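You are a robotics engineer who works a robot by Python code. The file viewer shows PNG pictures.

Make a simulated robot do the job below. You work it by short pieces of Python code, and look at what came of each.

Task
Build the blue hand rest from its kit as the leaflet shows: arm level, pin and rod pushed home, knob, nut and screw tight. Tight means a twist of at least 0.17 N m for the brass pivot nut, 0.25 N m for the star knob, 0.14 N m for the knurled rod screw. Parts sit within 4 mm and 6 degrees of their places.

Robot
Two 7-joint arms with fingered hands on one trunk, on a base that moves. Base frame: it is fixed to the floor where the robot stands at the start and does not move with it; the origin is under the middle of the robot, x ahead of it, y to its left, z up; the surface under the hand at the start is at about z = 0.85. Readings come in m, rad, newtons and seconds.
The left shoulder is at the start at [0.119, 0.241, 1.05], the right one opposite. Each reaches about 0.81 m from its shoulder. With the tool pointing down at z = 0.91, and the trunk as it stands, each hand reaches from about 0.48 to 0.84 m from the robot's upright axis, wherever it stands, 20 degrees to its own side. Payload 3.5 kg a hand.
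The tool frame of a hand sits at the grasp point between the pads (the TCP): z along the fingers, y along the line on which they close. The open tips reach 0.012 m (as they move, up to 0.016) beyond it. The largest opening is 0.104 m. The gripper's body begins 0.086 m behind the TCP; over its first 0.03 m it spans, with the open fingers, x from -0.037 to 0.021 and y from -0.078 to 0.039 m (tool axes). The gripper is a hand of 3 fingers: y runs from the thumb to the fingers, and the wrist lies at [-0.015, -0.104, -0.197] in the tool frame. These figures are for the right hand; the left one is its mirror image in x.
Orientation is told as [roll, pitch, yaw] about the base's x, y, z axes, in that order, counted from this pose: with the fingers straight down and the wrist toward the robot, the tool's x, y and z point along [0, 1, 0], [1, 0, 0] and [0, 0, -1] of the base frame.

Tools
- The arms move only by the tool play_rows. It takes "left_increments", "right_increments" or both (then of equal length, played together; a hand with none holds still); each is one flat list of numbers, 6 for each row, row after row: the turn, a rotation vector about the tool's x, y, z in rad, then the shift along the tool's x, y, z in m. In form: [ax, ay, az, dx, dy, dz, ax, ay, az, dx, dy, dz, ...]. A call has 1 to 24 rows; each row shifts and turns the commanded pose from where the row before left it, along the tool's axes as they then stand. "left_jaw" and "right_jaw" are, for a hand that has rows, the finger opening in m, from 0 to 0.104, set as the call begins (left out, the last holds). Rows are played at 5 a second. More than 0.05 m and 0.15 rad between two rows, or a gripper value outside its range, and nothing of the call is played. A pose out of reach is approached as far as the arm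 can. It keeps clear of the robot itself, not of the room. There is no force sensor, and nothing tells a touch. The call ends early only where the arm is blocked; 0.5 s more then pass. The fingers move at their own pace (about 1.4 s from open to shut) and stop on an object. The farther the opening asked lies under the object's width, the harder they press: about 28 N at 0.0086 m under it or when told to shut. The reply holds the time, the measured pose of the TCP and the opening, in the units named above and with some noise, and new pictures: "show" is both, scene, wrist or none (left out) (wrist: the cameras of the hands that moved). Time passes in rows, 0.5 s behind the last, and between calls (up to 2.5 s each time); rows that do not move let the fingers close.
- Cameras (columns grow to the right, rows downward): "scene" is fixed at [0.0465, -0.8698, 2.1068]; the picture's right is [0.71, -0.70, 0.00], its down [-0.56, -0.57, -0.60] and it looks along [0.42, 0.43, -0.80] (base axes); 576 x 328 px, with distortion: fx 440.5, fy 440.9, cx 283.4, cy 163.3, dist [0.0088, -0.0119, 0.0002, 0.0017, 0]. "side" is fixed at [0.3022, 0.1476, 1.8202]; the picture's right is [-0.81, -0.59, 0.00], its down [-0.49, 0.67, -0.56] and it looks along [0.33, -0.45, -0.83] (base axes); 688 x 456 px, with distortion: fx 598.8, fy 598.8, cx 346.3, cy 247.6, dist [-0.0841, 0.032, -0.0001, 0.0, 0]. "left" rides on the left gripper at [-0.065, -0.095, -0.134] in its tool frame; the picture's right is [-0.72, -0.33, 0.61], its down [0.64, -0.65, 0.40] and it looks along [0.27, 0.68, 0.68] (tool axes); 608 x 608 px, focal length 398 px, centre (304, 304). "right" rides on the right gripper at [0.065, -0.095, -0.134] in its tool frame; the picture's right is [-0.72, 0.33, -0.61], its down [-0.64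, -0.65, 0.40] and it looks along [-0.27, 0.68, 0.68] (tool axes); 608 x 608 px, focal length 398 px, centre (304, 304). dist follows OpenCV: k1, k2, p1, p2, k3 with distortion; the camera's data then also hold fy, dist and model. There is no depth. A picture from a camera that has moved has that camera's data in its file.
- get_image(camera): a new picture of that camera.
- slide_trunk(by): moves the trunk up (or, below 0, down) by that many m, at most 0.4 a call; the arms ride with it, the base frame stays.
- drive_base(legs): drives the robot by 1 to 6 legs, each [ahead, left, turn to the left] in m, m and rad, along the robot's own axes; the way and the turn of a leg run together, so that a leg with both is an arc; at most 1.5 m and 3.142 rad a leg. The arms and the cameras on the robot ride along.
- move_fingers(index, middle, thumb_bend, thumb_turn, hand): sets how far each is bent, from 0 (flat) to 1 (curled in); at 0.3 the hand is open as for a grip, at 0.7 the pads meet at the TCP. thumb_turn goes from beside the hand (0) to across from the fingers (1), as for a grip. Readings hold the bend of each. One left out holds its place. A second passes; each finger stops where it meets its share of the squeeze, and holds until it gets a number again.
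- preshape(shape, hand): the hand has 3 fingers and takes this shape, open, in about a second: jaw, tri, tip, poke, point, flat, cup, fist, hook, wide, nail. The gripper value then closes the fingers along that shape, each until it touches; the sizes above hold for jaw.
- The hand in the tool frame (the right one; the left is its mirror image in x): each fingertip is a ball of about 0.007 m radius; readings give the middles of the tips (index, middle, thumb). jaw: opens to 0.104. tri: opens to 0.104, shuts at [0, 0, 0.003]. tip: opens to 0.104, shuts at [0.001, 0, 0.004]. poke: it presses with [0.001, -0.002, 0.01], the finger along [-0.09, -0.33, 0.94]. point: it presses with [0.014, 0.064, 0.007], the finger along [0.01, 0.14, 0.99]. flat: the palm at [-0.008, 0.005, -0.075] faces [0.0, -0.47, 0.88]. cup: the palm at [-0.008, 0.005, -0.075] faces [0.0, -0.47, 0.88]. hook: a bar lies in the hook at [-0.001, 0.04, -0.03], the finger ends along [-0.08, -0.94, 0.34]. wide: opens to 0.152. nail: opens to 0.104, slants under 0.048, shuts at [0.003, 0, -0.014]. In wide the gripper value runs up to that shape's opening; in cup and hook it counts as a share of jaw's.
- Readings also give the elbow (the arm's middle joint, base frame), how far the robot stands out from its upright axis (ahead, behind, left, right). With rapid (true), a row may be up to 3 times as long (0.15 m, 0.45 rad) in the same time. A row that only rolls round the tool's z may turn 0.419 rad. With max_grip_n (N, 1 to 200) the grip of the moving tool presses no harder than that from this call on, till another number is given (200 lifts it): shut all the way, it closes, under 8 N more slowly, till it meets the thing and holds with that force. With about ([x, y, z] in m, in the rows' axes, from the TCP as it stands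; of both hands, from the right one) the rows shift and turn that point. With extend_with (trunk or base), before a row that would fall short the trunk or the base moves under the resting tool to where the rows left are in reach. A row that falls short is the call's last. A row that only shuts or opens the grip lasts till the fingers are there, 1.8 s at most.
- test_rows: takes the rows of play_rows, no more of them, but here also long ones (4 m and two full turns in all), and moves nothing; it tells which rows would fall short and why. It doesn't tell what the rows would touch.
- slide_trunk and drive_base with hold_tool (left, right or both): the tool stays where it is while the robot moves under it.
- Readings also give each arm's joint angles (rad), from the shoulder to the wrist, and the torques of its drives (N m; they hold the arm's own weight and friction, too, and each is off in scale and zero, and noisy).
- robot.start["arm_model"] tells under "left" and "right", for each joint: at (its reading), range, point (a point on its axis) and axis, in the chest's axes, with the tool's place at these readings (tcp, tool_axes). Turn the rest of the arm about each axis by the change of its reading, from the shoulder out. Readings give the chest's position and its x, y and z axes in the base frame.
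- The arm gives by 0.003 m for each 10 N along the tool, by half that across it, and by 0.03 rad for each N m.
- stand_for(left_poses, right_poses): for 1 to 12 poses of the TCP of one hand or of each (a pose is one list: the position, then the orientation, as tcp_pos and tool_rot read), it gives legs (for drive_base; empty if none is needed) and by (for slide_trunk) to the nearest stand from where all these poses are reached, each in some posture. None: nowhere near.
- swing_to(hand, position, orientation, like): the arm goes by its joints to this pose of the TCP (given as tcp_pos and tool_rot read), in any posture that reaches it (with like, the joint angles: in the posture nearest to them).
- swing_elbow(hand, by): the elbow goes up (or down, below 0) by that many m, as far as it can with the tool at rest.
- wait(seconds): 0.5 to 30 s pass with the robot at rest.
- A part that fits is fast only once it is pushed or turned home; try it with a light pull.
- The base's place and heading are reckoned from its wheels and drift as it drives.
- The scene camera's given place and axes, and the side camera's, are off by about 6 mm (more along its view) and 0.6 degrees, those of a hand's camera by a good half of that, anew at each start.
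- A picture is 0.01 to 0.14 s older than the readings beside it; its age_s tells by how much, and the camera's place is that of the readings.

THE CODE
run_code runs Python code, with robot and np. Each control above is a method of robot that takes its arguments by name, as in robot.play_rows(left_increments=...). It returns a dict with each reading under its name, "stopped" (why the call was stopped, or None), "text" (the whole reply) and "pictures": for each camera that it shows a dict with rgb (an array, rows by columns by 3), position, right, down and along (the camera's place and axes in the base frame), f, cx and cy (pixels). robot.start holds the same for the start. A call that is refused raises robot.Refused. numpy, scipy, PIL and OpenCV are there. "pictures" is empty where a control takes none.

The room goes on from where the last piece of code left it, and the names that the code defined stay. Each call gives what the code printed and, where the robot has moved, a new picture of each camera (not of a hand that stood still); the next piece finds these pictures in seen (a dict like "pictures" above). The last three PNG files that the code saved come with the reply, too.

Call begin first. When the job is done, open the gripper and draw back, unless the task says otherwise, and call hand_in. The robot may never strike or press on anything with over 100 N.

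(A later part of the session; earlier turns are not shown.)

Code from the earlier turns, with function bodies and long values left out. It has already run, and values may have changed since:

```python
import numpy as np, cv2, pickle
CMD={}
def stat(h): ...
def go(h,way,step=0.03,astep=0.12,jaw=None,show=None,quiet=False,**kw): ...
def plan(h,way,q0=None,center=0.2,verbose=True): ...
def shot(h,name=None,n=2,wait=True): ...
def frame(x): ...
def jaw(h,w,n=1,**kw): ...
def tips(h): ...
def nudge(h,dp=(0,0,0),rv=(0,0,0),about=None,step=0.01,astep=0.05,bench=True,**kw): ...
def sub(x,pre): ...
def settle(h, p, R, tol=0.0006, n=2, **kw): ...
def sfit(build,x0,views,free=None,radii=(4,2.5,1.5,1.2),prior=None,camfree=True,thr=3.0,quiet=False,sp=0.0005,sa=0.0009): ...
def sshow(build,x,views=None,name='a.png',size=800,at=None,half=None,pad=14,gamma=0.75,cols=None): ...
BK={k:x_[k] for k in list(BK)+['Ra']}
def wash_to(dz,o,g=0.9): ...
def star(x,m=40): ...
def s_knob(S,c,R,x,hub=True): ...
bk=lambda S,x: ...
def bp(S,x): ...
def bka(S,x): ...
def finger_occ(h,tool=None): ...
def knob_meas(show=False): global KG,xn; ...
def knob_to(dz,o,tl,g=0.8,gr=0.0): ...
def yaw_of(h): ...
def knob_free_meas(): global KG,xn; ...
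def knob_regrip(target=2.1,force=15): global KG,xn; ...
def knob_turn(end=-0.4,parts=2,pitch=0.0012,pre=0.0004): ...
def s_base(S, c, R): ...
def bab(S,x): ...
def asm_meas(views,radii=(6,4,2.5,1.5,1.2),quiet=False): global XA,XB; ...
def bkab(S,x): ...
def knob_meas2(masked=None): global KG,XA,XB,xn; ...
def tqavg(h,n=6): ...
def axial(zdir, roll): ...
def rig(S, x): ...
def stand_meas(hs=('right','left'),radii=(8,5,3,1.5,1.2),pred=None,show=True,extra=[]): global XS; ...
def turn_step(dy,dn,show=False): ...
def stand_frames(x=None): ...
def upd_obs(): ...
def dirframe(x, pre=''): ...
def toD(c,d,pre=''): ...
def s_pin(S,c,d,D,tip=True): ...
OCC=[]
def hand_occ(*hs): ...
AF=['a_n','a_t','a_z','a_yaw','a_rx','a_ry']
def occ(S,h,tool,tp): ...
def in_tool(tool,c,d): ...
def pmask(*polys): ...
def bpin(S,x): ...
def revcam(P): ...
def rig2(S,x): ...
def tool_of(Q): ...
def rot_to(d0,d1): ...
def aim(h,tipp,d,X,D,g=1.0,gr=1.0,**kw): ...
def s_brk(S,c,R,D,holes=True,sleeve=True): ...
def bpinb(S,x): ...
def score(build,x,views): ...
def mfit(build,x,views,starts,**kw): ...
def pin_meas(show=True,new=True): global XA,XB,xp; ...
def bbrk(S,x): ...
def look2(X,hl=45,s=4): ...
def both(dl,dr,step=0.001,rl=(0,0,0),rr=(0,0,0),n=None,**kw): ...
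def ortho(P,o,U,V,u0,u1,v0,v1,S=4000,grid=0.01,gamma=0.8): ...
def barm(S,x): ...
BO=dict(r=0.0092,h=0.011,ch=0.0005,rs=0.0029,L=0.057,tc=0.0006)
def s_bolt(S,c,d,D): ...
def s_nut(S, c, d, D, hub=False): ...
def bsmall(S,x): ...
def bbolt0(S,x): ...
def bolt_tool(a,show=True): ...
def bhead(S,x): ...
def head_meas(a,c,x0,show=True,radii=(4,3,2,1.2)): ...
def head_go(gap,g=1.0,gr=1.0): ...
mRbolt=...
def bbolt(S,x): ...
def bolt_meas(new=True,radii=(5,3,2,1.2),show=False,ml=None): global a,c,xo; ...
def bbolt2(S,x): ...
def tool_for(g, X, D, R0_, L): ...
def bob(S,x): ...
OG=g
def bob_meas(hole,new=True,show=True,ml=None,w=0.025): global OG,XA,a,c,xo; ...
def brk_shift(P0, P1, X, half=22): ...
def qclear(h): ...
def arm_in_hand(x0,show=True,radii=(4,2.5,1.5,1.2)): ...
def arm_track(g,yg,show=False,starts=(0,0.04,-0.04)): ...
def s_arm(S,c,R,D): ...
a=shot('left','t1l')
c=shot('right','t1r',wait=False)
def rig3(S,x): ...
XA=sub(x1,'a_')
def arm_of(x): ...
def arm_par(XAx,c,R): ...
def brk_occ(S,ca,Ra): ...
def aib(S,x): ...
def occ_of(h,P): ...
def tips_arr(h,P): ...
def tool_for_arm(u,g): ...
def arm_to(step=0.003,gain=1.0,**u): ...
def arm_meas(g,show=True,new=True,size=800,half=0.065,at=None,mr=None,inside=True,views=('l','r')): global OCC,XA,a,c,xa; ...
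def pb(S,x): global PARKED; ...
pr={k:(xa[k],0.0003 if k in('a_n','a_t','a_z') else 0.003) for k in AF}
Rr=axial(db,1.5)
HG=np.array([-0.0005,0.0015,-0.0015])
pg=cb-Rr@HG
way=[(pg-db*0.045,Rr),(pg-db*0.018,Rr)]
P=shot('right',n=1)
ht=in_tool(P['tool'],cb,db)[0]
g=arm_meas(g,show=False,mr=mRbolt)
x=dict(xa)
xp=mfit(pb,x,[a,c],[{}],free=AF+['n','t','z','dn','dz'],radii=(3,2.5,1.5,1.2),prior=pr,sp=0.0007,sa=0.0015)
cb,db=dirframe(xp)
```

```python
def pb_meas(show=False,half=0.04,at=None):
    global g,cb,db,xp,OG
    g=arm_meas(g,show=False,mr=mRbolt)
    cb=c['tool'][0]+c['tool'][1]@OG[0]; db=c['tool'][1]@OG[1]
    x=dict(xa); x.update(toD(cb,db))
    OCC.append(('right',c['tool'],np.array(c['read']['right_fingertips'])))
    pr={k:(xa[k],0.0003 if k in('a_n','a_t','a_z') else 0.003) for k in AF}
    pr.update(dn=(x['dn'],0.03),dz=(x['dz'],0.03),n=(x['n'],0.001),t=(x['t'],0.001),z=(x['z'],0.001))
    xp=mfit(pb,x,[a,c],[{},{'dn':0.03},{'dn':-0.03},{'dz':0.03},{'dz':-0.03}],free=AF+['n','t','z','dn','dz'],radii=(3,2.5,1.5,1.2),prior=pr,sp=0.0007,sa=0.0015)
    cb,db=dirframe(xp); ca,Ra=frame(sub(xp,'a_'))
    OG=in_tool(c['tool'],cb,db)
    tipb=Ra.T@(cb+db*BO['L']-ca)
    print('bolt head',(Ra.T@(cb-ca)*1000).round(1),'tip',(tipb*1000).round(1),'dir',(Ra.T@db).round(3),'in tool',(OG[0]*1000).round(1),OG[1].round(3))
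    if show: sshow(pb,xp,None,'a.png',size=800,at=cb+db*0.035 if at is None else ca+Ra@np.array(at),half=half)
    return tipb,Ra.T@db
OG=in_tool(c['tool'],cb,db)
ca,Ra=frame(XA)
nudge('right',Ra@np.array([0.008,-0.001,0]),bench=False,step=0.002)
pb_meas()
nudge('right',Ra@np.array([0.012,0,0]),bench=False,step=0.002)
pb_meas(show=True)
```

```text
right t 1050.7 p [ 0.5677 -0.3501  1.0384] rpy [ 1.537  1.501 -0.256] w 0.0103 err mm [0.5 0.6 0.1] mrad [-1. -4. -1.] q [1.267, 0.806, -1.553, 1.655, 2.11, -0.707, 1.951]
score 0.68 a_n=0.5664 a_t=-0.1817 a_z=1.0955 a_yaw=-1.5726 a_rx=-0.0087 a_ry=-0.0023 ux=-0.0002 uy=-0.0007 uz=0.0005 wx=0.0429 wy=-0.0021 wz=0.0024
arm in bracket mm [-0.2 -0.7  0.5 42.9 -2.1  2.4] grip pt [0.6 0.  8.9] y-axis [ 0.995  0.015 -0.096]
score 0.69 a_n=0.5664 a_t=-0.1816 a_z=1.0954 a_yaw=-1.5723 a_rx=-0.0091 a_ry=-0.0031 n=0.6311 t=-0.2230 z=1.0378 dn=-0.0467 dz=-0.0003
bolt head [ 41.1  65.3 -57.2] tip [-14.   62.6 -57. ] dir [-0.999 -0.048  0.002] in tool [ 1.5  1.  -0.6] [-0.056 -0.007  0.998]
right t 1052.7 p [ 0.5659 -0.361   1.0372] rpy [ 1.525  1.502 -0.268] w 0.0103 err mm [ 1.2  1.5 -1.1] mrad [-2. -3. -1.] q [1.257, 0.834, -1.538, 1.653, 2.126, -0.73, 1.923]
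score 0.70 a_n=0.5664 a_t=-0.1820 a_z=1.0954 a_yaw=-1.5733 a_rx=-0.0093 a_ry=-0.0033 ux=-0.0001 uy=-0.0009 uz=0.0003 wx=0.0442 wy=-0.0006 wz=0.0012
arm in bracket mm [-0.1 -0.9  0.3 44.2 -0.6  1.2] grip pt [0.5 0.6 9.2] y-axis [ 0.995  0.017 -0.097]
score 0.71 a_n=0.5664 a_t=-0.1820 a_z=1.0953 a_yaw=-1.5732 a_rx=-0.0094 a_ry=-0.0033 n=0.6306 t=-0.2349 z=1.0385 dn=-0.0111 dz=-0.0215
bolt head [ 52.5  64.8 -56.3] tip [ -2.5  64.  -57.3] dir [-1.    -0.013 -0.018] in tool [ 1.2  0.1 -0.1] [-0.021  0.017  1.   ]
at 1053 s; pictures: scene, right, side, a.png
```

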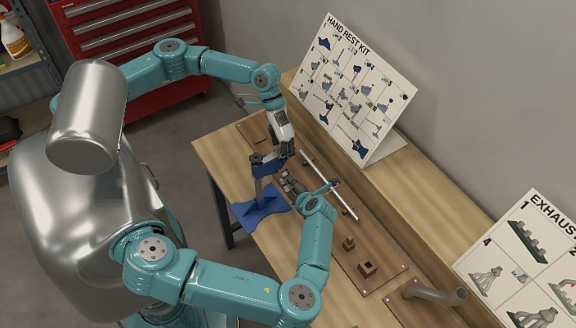

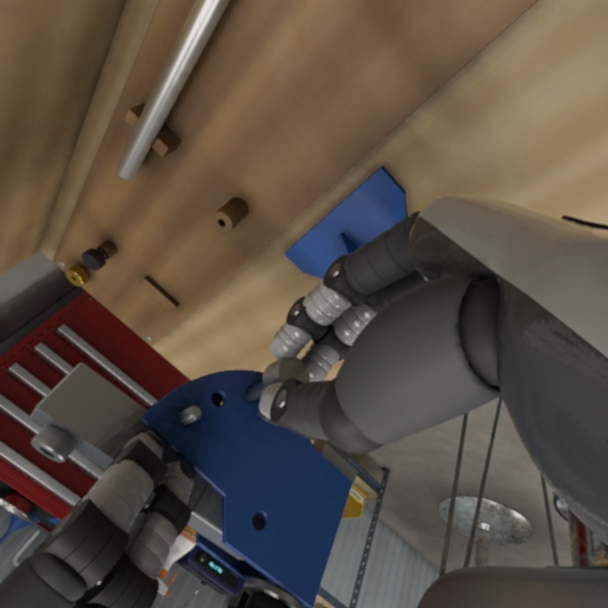

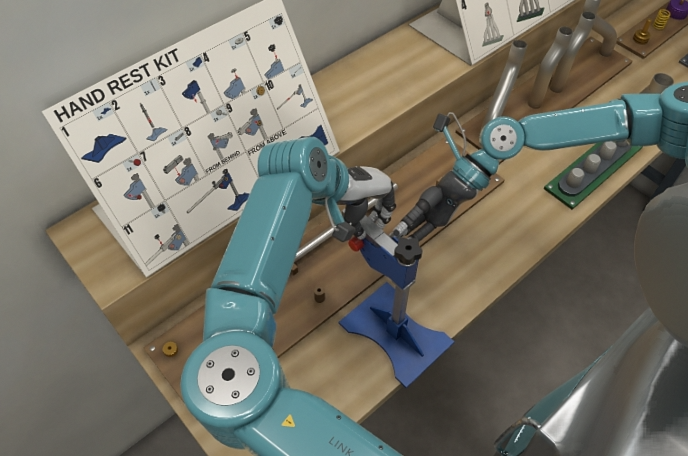

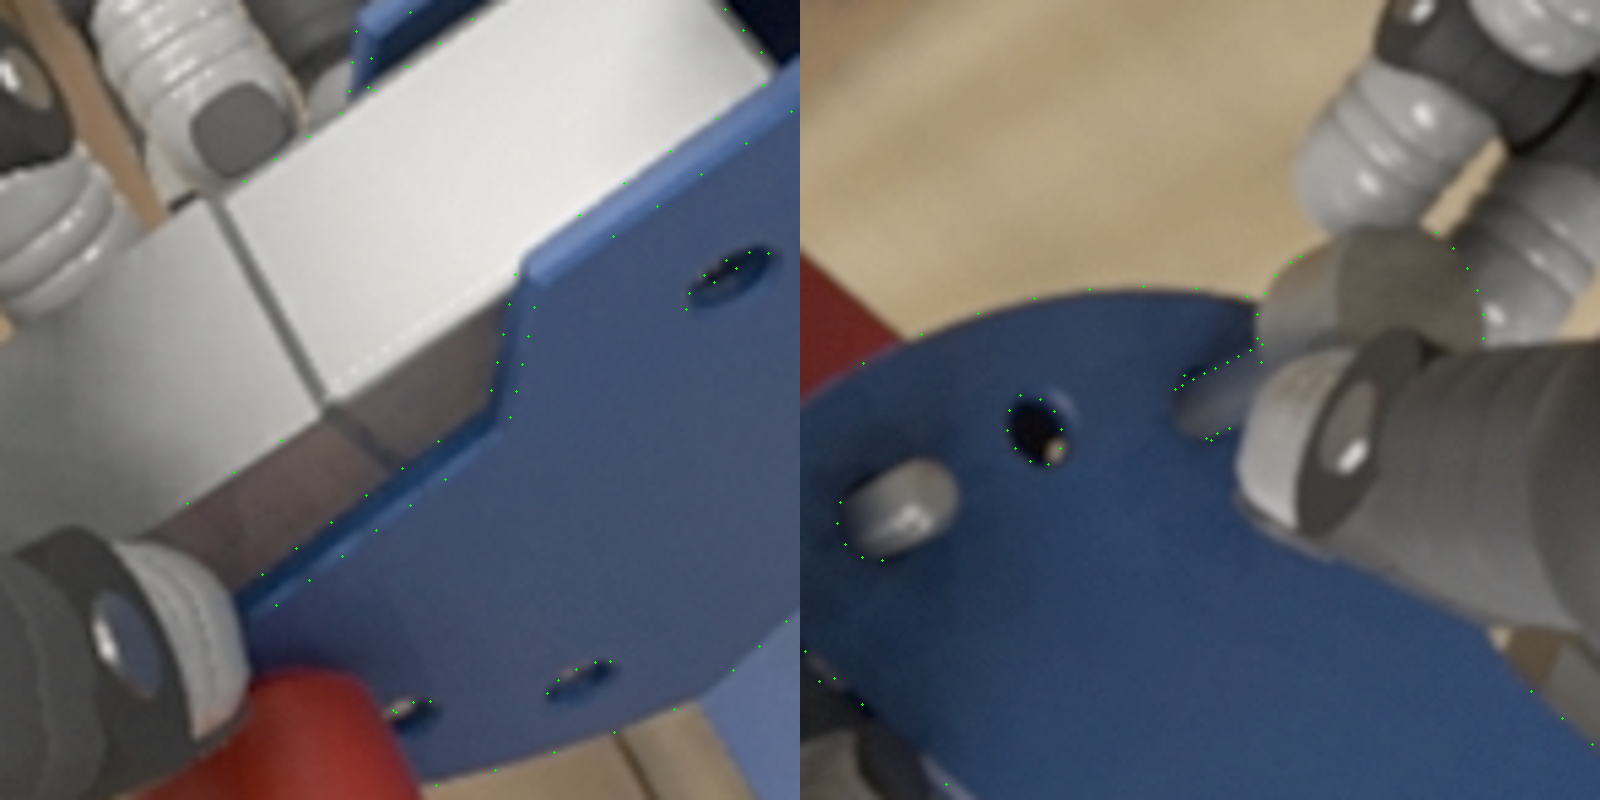

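```python
nudge('right',Ra@np.array([0.026,0,0]),bench=False,step=0.003)
PARKED=False
tb,d_=pb_meas()
if tb[0]>0.018:
    nudge('right',Ra@np.array([0.0,BK['yp']-tb[1],0.01]),bench=False,step=0.006)
    nudge('right',Ra@np.array([0.0,0,BK['zp']-tb[2]-0.01]),bench=False,step=0.006)
    tb,d_=pb_meas(show=True,half=0.05,at=[0.035,0.03,-0.0147])
tips('right')
```

```text
right t 1055.3 p [ 0.5595 -0.3875  1.0382] rpy [ 1.537  1.501 -0.256] w 0.0084 err mm [ 0.3  0.4 -0.1] mrad [-1. -4. -1.] q [1.234, 0.89, -1.504, 1.648, 2.162, -0.777, 1.857]
score 0.67 a_n=0.5661 a_t=-0.1815 a_z=1.0954 a_yaw=-1.5719 a_rx=-0.0071 a_ry=-0.0022 ux=-0.0002 uy=-0.0009 uz=0.0006 wx=0.0358 wy=0.0048 wz=0.0005
arm in bracket mm [-0.2 -0.9  0.6 35.8  4.8  0.5] grip pt [ 0.3 -0.   9.2] y-axis [ 0.996  0.016 -0.09 ]
score 0.69 a_n=0.5660 a_t=-0.1814 a_z=1.0952 a_yaw=-1.5718 a_rx=-0.0072 a_ry=-0.0025 n=0.6301 t=-0.2618 z=1.0395 dn=-0.0097 dz=-0.0331
bolt head [ 80.1  64.6 -55.4] tip [ 25.1  64.  -57.1] dir [-0.999 -0.01  -0.031] in tool [ 1.6 -0.8 -1.4] [-0.022  0.03   0.999]
right t 1057.5 p [ 0.5257 -0.3792  1.0491] rpy [ 1.531  1.5   -0.261] w 0.0084 err mm [-0.4  1.5  0.4] mrad [-2. -5. -0.] q [1.26, 0.981, -1.555, 1.82, 2.119, -0.705, 1.936]
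right t 1059.2 p [ 0.5253 -0.3798  1.0803] rpy [ 1.527  1.501 -0.265] w 0.0083 err mm [-1.1  1.  -0.8] mrad [-2. -4. -0.] q [1.321, 1.007, -1.534, 1.869, 2.112, -0.745, 2.014]
score 0.67 a_n=0.5666 a_t=-0.1818 a_z=1.0954 a_yaw=-1.5654 a_rx=-0.0061 a_ry=-0.0034 ux=0.0000 uy=-0.0014 uz=0.0004 wx=0.0456 wy=-0.0010 wz=0.0011
arm in bracket mm [ 0.  -1.4  0.4 45.6 -1.   1.1] grip pt [ 0.2 -0.   8.8] y-axis [ 0.995  0.009 -0.101]
score 0.68 a_n=0.5667 a_t=-0.1820 a_z=1.0953 a_yaw=-1.5647 a_rx=-0.0060 a_ry=-0.0041 n=0.5947 t=-0.2593 z=1.0807 dn=-0.0005 dz=-0.0256
bolt head [ 77.3  27.7 -14.7] tip [ 22.3  28.  -15.9] dir [-1.     0.006 -0.021] in tool [0.4 0.3 1. ] [-0.013  0.022  1.   ]
tri w 0.0083 [[0.0091, 0.012, 0.0036], [-0.0096, 0.0127, 0.0057], [-0.0003, -0.0127, 0.0029]] [0.66, 0.66, 0.67, 1.0]
at 1060 s; pictures: scene, right, side, a.png
```

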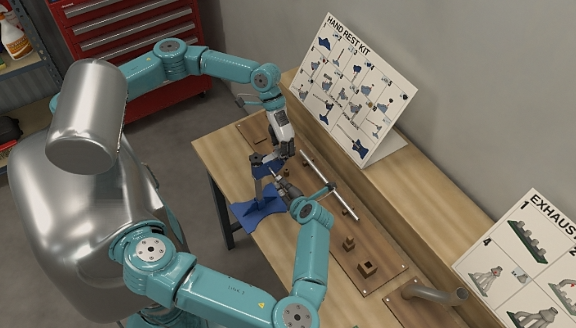

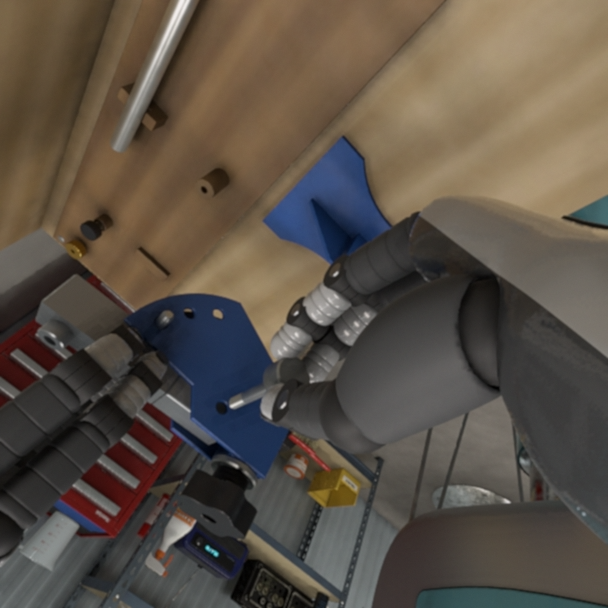

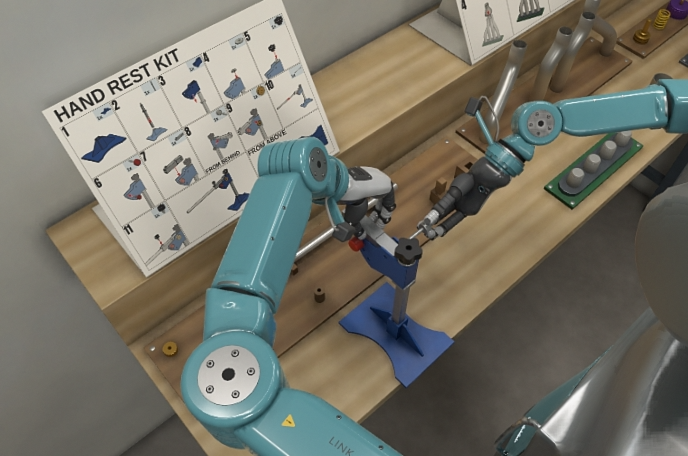

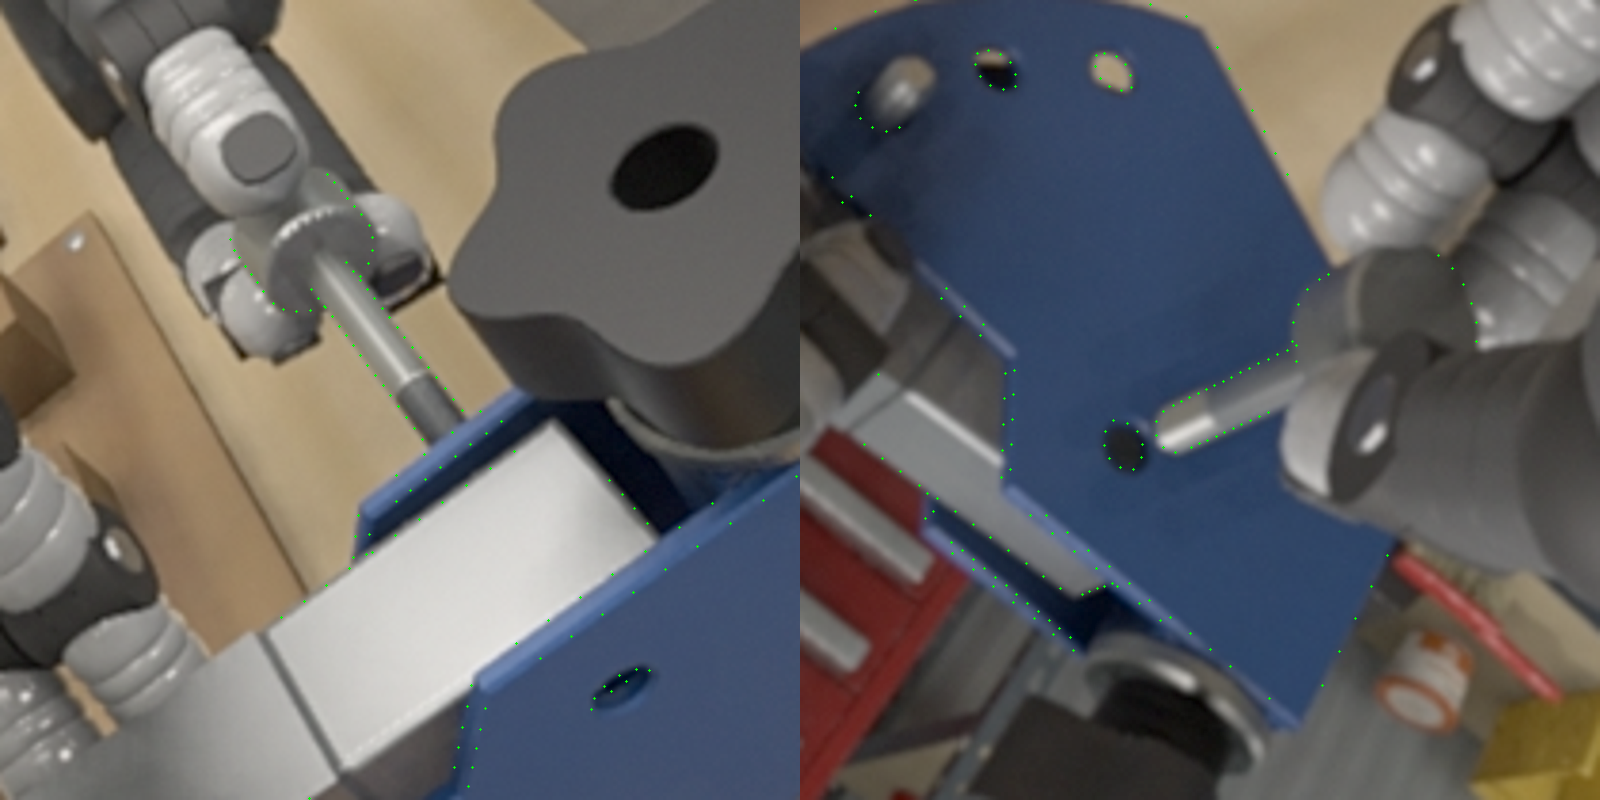

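```python
def arm_fix(gain=0.9,tol=0.0004):
    ca,Ra=frame(XA); e=np.array([0,-xa['uy'],-xa['uz']])
    if np.abs(e).max()>tol: nudge('left',Ra@e*gain,bench=False,step=0.001,quiet=True)
def bolt_to(xt,gr=1.0,step=0.002):
    ca,Ra=frame(sub(xp,'a_'))
    aim('right',cb+db*BO['L'],db,ca+Ra@np.array([xt,BK['yp'],BK['zp']]),-Ra[:,0],gr=gr,step=step,quiet=True)
arm_fix(); bolt_to(0.019)
tb,d_=pb_meas()
arm_fix(); bolt_to(0.0168,gr=0.7)
tb,d_=pb_meas(show=True,half=0.03,at=[0.02,0.03,-0.0147])
```

```text
score 0.63 a_n=0.5661 a_t=-0.1823 a_z=1.0956 a_yaw=-1.5698 a_rx=-0.0075 a_ry=-0.0031 ux=0.0001 uy=-0.0002 uz=0.0001 wx=0.0504 wy=0.0029 wz=-0.0008
arm in bracket mm [ 0.1 -0.2  0.1 50.4  2.9 -0.8] grip pt [ 0.5 -0.1  9.1] y-axis [ 0.994  0.015 -0.104]
score 0.66 a_n=0.5661 a_t=-0.1824 a_z=1.0956 a_yaw=-1.5695 a_rx=-0.0076 a_ry=-0.0038 n=0.5974 t=-0.2558 z=1.0795 dn=-0.0084 dz=0.0013
bolt head [ 73.4  31.3 -16.1] tip [ 18.3  30.9 -15.8] dir [-1.    -0.007  0.005] in tool [-0.1  1.1  1.9] [-0.014  0.017  1.   ]
score 0.66 a_n=0.5659 a_t=-0.1821 a_z=1.0955 a_yaw=-1.5693 a_rx=-0.0069 a_ry=-0.0008 ux=-0.0000 uy=-0.0001 uz=0.0004 wx=0.0504 wy=0.0023 wz=0.0000
arm in bracket mm [-0.  -0.1  0.4 50.4  2.3  0. ] grip pt [ 0.3 -0.5  8.9] y-axis [ 0.994  0.013 -0.105]
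score 0.69 a_n=0.5659 a_t=-0.1821 a_z=1.0955 a_yaw=-1.5684 a_rx=-0.0071 a_ry=-0.0018 n=0.5957 t=-0.2541 z=1.0815 dn=-0.0039 dz=0.0023
bolt head [ 72.   29.8 -13.9] tip [ 16.9  29.7 -13.7] dir [-1.    -0.002  0.004] in tool [0.1 1.7 1.9] [-0.008  0.016  1.   ]
at 1064 s; pictures: scene, right, side, a.png
```

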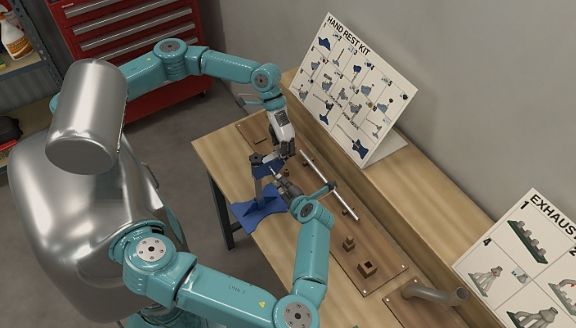

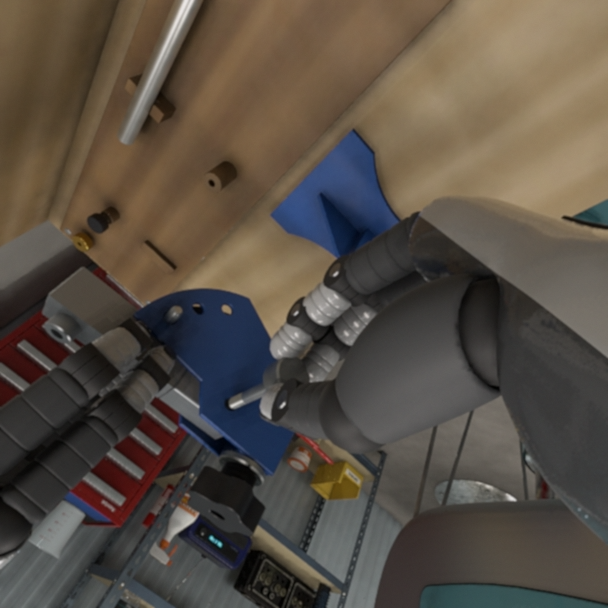

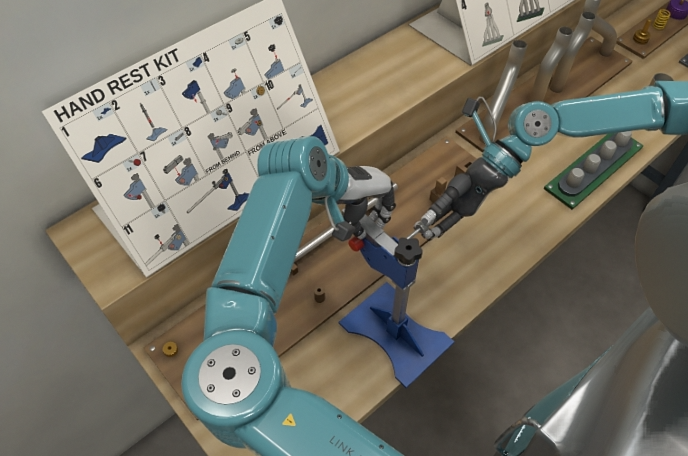

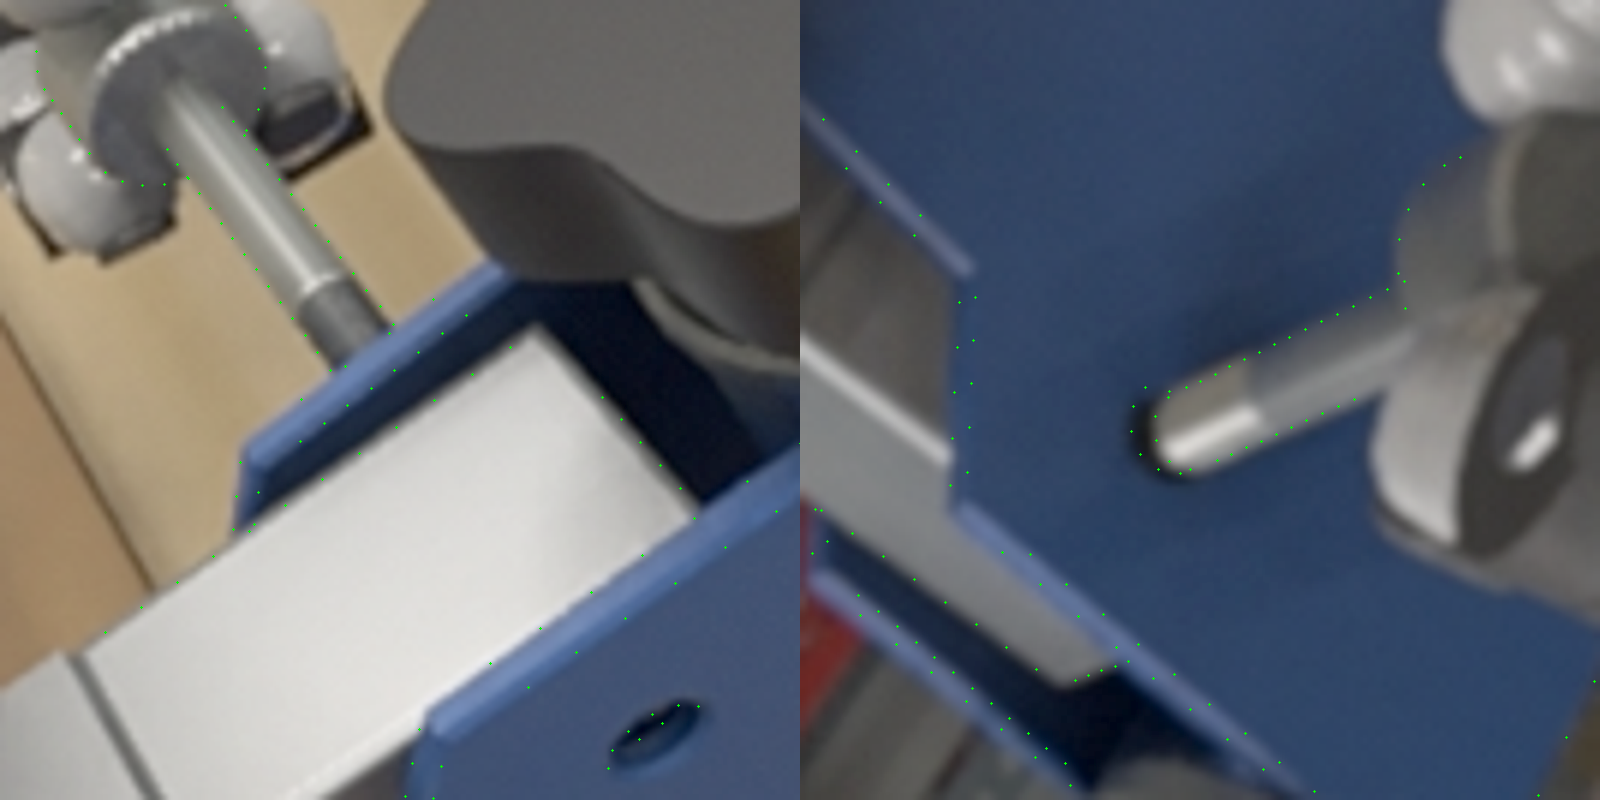

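```python
ca,Ra=frame(XA)
nudge('right',Ra@np.array([-0.001,0.0003,-0.0008]),bench=False,step=0.001,quiet=True)
tb,d_=pb_meas()
nudge('right',Ra@np.array([-0.0035,(BK['yp']-tb[1])*0.6,(BK['zp']-tb[2])*0.6]),bench=False,step=0.001,quiet=True)
tb,d_=pb_meas()
if abs(XA['t']+0.182)<0.0012:
    nudge('right',Ra@np.array([-0.005,0,0]),bench=False,step=0.001,quiet=True)
    tb,d_=pb_meas(show=True,half=0.03,at=[0.02,0.03,-0.0147])
tips('right'); stat('right')
```

```text
score 0.62 a_n=0.5659 a_t=-0.1820 a_z=1.0954 a_yaw=-1.5711 a_rx=-0.0068 a_ry=-0.0008 ux=-0.0002 uy=0.0003 uz=0.0000 wx=0.0508 wy=0.0038 wz=-0.0014
arm in bracket mm [-0.2  0.3  0.  50.8  3.8 -1.4] grip pt [ 0.8 -0.6  9.4] y-axis [ 0.994  0.017 -0.106]
score 0.67 a_n=0.5659 a_t=-0.1820 a_z=1.0953 a_yaw=-1.5704 a_rx=-0.0066 a_ry=-0.0015 n=0.5968 t=-0.2532 z=1.0799 dn=0.0274 dz=0.0154
bolt head [ 71.2  30.9 -15.3] tip [ 16.1  32.5 -14.4] dir [-0.999  0.028  0.017] in tool [-0.1  1.7  2.2] [0.017 0.006 1.   ]
score 0.65 a_n=0.5662 a_t=-0.1816 a_z=1.0954 a_yaw=-1.5691 a_rx=-0.0069 a_ry=-0.0012 ux=-0.0001 uy=0.0002 uz=0.0000 wx=0.0520 wy=0.0035 wz=-0.0017
arm in bracket mm [-0.1  0.2  0.  52.   3.5 -1.7] grip pt [ 1.  -1.   9.3] y-axis [ 0.994  0.015 -0.107]
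score 0.67 a_n=0.5662 a_t=-0.1817 a_z=1.0953 a_yaw=-1.5689 a_rx=-0.0069 a_ry=-0.0016 n=0.5947 t=-0.2487 z=1.0802 dn=0.0325 dz=0.0284
bolt head [ 67.1  28.4 -15. ] tip [ 12.1  30.3 -13.4] dir [-0.999  0.034  0.03 ] in tool [-0.7  2.   2.4] [ 0.021 -0.009  1.   ]
score 0.67 a_n=0.5663 a_t=-0.1818 a_z=1.0952 a_yaw=-1.5689 a_rx=-0.0070 a_ry=0.0006 ux=-0.0003 uy=0.0000 uz=0.0006 wx=0.0444 wy=0.0020 wz=-0.0011
arm in bracket mm [-0.3  0.   0.6 44.4  2.  -1.1] grip pt [ 1.  -1.1  9.4] y-axis [ 0.995  0.014 -0.099]
score 0.67 a_n=0.5664 a_t=-0.1818 a_z=1.0951 a_yaw=-1.5685 a_rx=-0.0070 a_ry=-0.0000 n=0.5943 t=-0.2438 z=1.0797 dn=0.0491 dz=0.0260
bolt head [ 62.1  27.9 -15.1] tip [  7.1  30.7 -13.7] dir [-0.998  0.051  0.026] in tool [-1.2  2.1  2.5] [ 0.037 -0.006  0.999]
tri w 0.008 [[0.0091, 0.012, 0.0036], [-0.0103, 0.0119, 0.0052], [-0.0002, -0.0126, 0.0032]] [0.66, 0.66, 0.67, 1.0]
right t 1068.5 p [ 0.5295 -0.3662  1.0819] rpy [1.824 1.5   0.027] w 0.008 err mm [-0.   0.7  0.6] mrad [ 1. -3. -5.] q [1.311, 0.976, -1.531, 1.868, 2.103, -0.716, 2.032]
at 1069 s; pictures: scene, right, side, a.png
```

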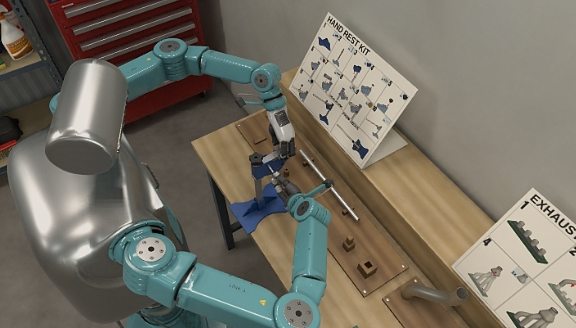

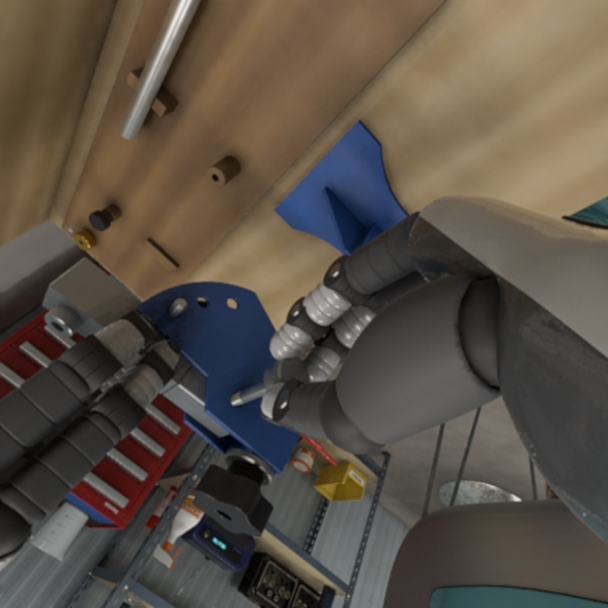

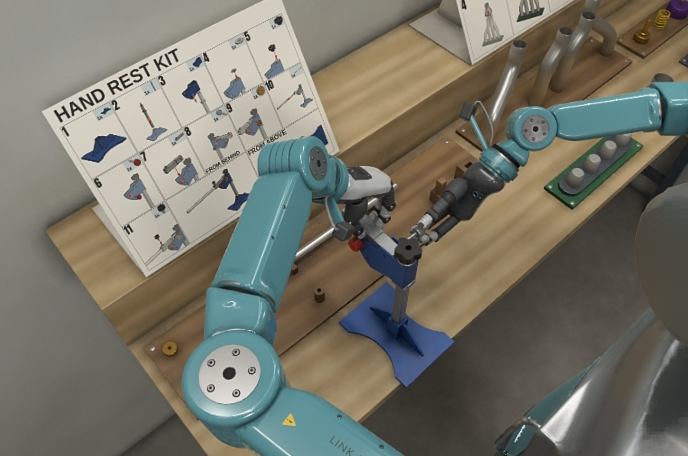

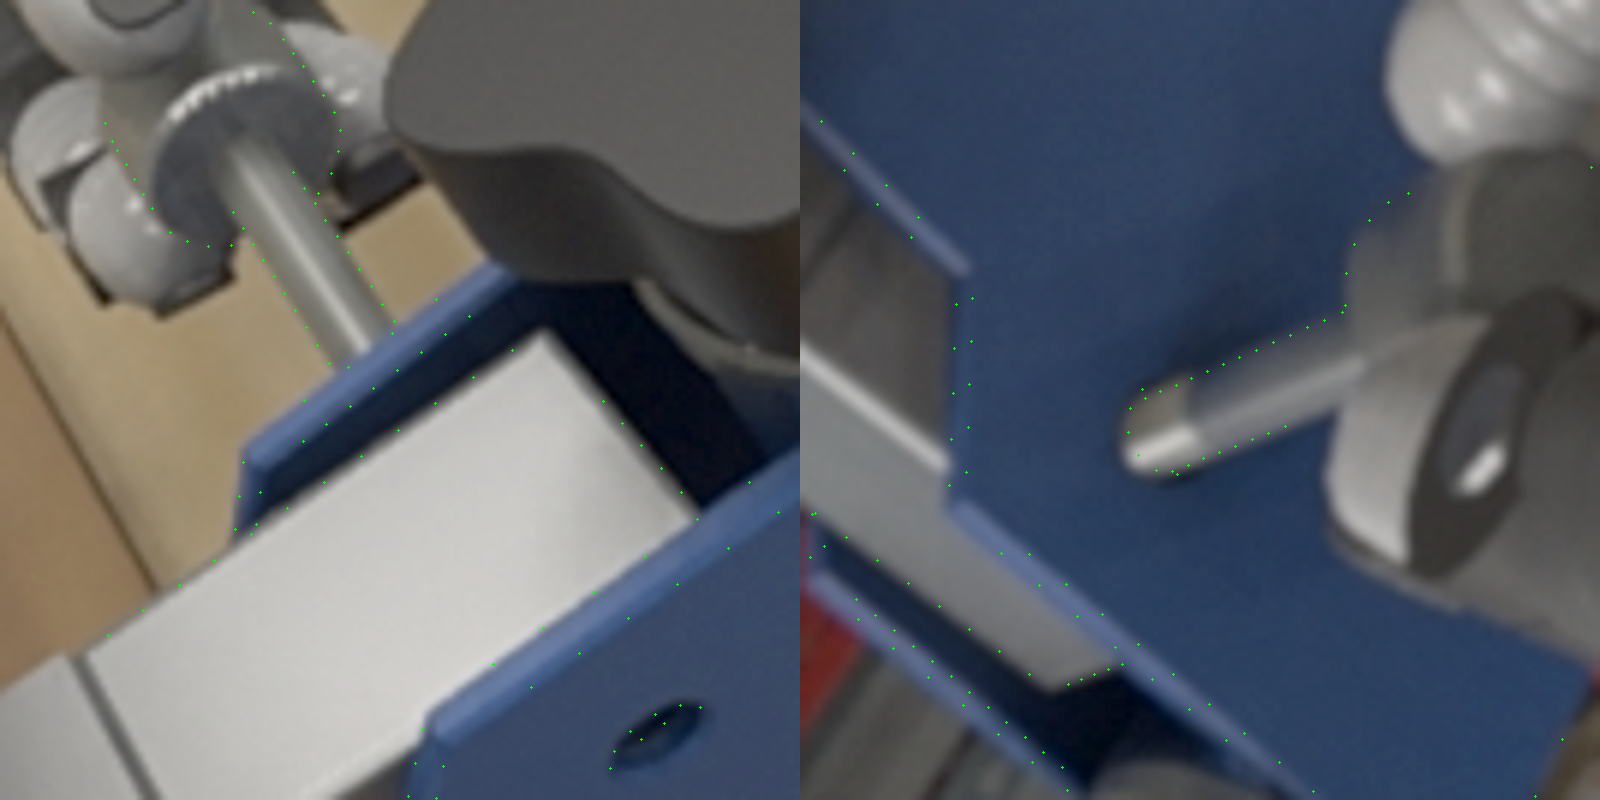

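```python
def bolt_feed(dx,gr=0.7):
    ca,Ra=frame(sub(xp,'a_'))
    xx=Ra.T@(cb-ca); dd=Ra.T@db
    s_=(xx[0]-0.012)/-dd[0]
    piv=cb+db*s_
    if gr>0: aim('right',piv,db,piv,-Ra[:,0],gr=gr,quiet=True)
    nudge('right',Ra@np.array([-dx,0,0]),bench=False,step=0.001,quiet=True)
bolt_feed(0.006)
tb,d_=pb_meas()
if abs(XA['t']+0.182)<0.0012:
    bolt_feed(0.008)
    tb,d_=pb_meas(show=True,half=0.04,at=[0.01,0.03,-0.0147])
tips('right'); stat('right')
```

```text
score 0.66 a_n=0.5663 a_t=-0.1815 a_z=1.0954 a_yaw=-1.5684 a_rx=-0.0075 a_ry=-0.0015 ux=-0.0002 uy=-0.0001 uz=0.0004 wx=0.0454 wy=0.0028 wz=-0.0013
arm in bracket mm [-0.2 -0.1  0.4 45.4  2.8 -1.3] grip pt [ 0.8 -1.4  9.3] y-axis [ 0.995  0.014 -0.1  ]
score 0.67 a_n=0.5662 a_t=-0.1814 a_z=1.0953 a_yaw=-1.5682 a_rx=-0.0074 a_ry=-0.0018 n=0.5960 t=-0.2373 z=1.0800 dn=0.0075 dz=0.0242
bolt head [ 55.9  29.7 -15.1] tip [  0.8  30.3 -13.7] dir [-1.     0.01   0.026] in tool [-0.9  2.5  2.3] [ 0.031 -0.024  0.999]
score 0.67 a_n=0.5661 a_t=-0.1810 a_z=1.0951 a_yaw=-1.5684 a_rx=-0.0086 a_ry=-0.0016 ux=-0.0002 uy=-0.0002 uz=0.0009 wx=0.0354 wy=0.0027 wz=-0.0016
arm in bracket mm [-0.2 -0.2  0.9 35.4  2.7 -1.6] grip pt [ 0.7 -1.5  9.7] y-axis [ 0.996  0.014 -0.089]
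score 0.66 a_n=0.5661 a_t=-0.1809 a_z=1.0949 a_yaw=-1.5682 a_rx=-0.0086 a_ry=-0.0022 n=0.5961 t=-0.2311 z=1.0817 dn=0.0010 dz=-0.0011
bolt head [ 50.3  30.  -13. ] tip [ -4.8  30.2 -13. ] dir [-1.     0.004  0.001] in tool [-0.9  1.5  1.4] [ 0.04  -0.018  0.999]
tri w 0.0091 [[0.009, 0.011, 0.0038], [-0.0098, 0.0113, 0.0043], [-0.0003, -0.013, 0.0023]] [0.67, 0.67, 0.66, 1.0]
right t 1074.4 p [ 0.5338 -0.3536  1.0829] rpy [ 1.261  1.498 -0.485] w 0.0091 err mm [-0.9  0.  -0.3] mrad [-3. -4.  2.] q [1.37, 0.916, -1.566, 1.833, 2.093, -0.759, 2.053]
at 1074 s; pictures: scene, right, side, a.png
```

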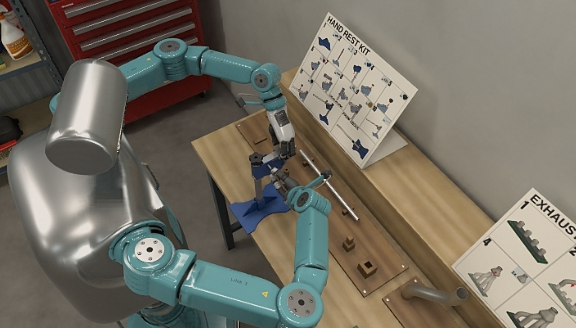

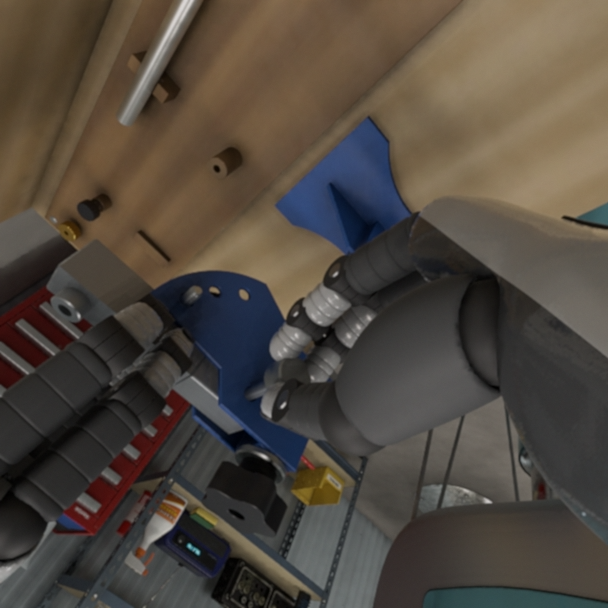

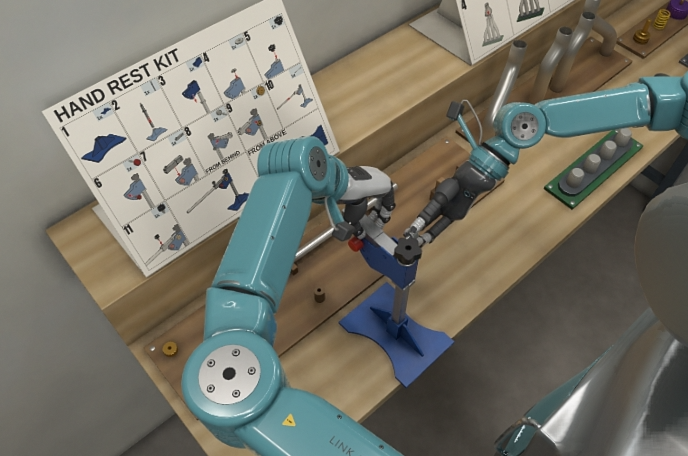

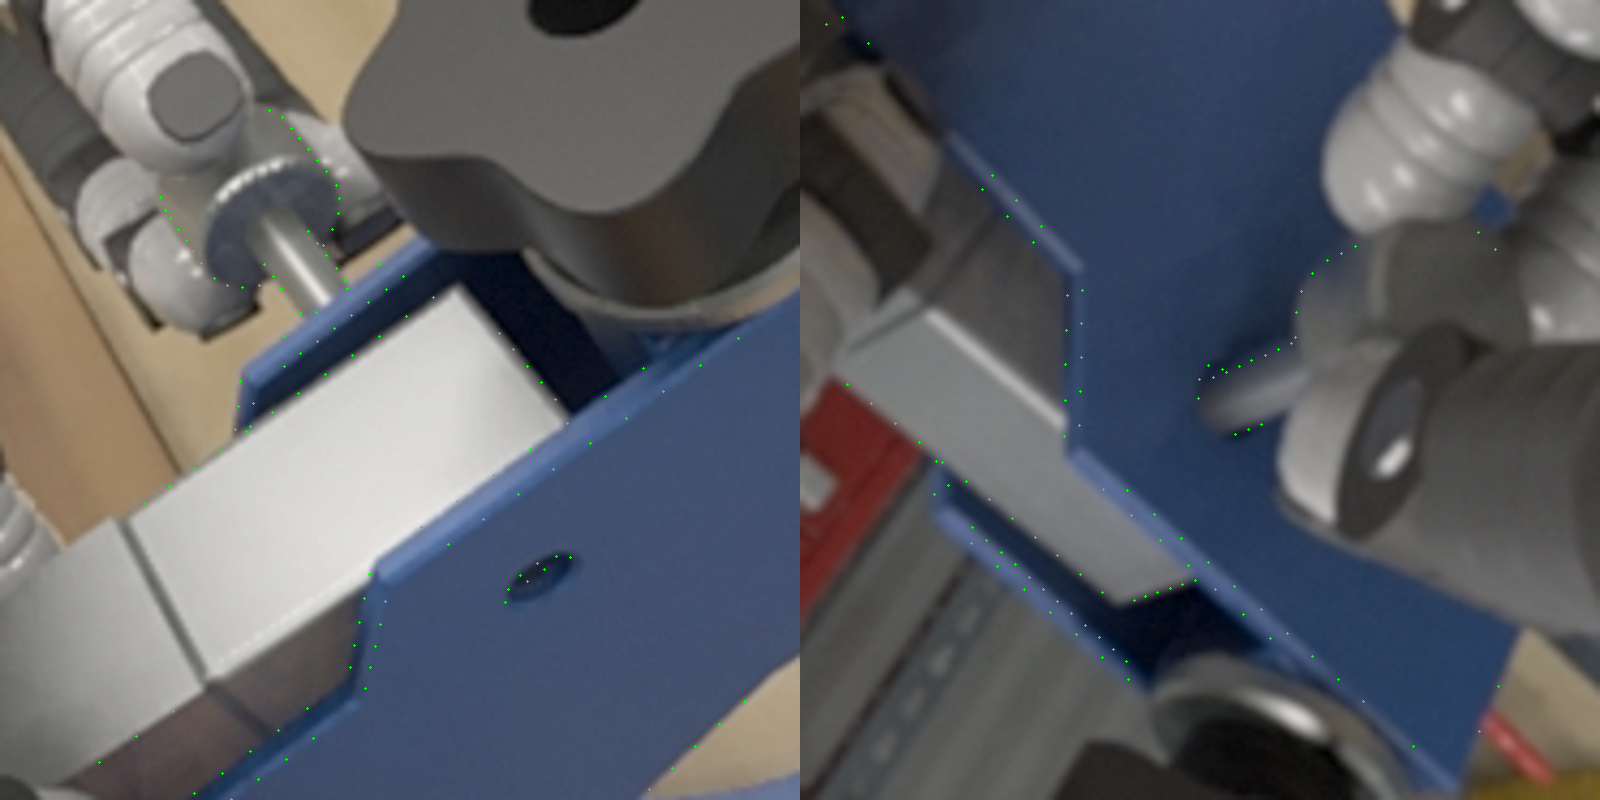

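```python
ca,Ra=frame(XA)
nudge('right',Ra@np.array([-0.001,0,-0.0013]),bench=False,step=0.001,quiet=True)
nudge('left',Ra@np.array([0,0,-0.0004]),bench=False,step=0.001,quiet=True)
tb,d_=pb_meas()
nudge('right',Ra@np.array([-0.005,0,0]),bench=False,step=0.001,quiet=True)
tb,d_=pb_meas()
if XA['t']<-0.1800:
    nudge('right',Ra@np.array([-0.004,0,0]),bench=False,step=0.001,quiet=True)
tb,d_=pb_meas(show=True,half=0.04,at=[0.01,0.03,-0.0147])
tips('right'); stat('right')
```

```text
score 0.67 a_n=0.5670 a_t=-0.1816 a_z=1.0952 a_yaw=-1.5664 a_rx=-0.0090 a_ry=0.0003 ux=-0.0000 uy=-0.0004 uz=0.0005 wx=0.0297 wy=0.0024 wz=-0.0023
arm in bracket mm [-0.  -0.4  0.5 29.7  2.4 -2.3] grip pt [ 0.7 -1.1  9.4] y-axis [ 0.996  0.015 -0.084]
score 0.66 a_n=0.5671 a_t=-0.1816 a_z=1.0950 a_yaw=-1.5662 a_rx=-0.0091 a_ry=-0.0002 n=0.5969 t=-0.2293 z=1.0811 dn=0.0080 dz=0.0128
bolt head [ 47.9  29.8 -13.6] tip [ -7.2  30.4 -12.9] dir [-1.     0.012  0.013] in tool [-1.   1.1  1.8] [ 0.044 -0.032  0.999]
score 0.69 a_n=0.5670 a_t=-0.1815 a_z=1.0950 a_yaw=-1.5669 a_rx=-0.0094 a_ry=0.0009 ux=-0.0001 uy=-0.0005 uz=0.0003 wx=0.0314 wy=0.0049 wz=-0.0028
arm in bracket mm [-0.1 -0.5  0.3 31.4  4.9 -2.8] grip pt [ 0.6 -1.2  9.7] y-axis [ 0.996  0.015 -0.085]
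score 0.69 a_n=0.5670 a_t=-0.1815 a_z=1.0948 a_yaw=-1.5665 a_rx=-0.0095 a_ry=0.0008 n=0.5966 t=-0.2249 z=1.0804 dn=0.0076 dz=0.0308
bolt head [ 43.6  29.5 -14.1] tip [-11.5  30.2 -12.4] dir [-0.999  0.012  0.03 ] in tool [-0.8  1.   1.6] [ 0.046 -0.049  0.998]
score 0.68 a_n=0.5662 a_t=-0.1815 a_z=1.0953 a_yaw=-1.5694 a_rx=-0.0098 a_ry=-0.0007 ux=-0.0003 uy=-0.0005 uz=0.0003 wx=0.0320 wy=0.0028 wz=-0.0015
arm in bracket mm [-0.3 -0.5  0.3 32.   2.8 -1.5] grip pt [-0.2 -1.1  9.4] y-axis [ 0.996  0.017 -0.085]
score 0.67 a_n=0.5662 a_t=-0.1815 a_z=1.0952 a_yaw=-1.5687 a_rx=-0.0100 a_ry=-0.0012 n=0.5953 t=-0.2211 z=1.0811 dn=0.0072 dz=0.0060
bolt head [ 39.6  29.2 -13.8] tip [-15.5  29.7 -13.4] dir [-1.     0.009  0.007] in tool [-0.3  0.7  1.8] [ 0.046 -0.023  0.999]
tri w 0.0091 [[0.009, 0.011, 0.0038], [-0.0096, 0.0114, 0.0048], [-0.0003, -0.013, 0.0023]] [0.67, 0.67, 0.66, 1.0]
right t 1079.3 p [ 0.5347 -0.3432  1.0815] rpy [ 1.281  1.498 -0.464] w 0.0091 err mm [-2.   0.6 -0.3] mrad [-1. -5.  3.] q [1.37, 0.894, -1.573, 1.836, 2.07, -0.738, 2.08]
at 1079 s; pictures: scene, right, side, a.png
```

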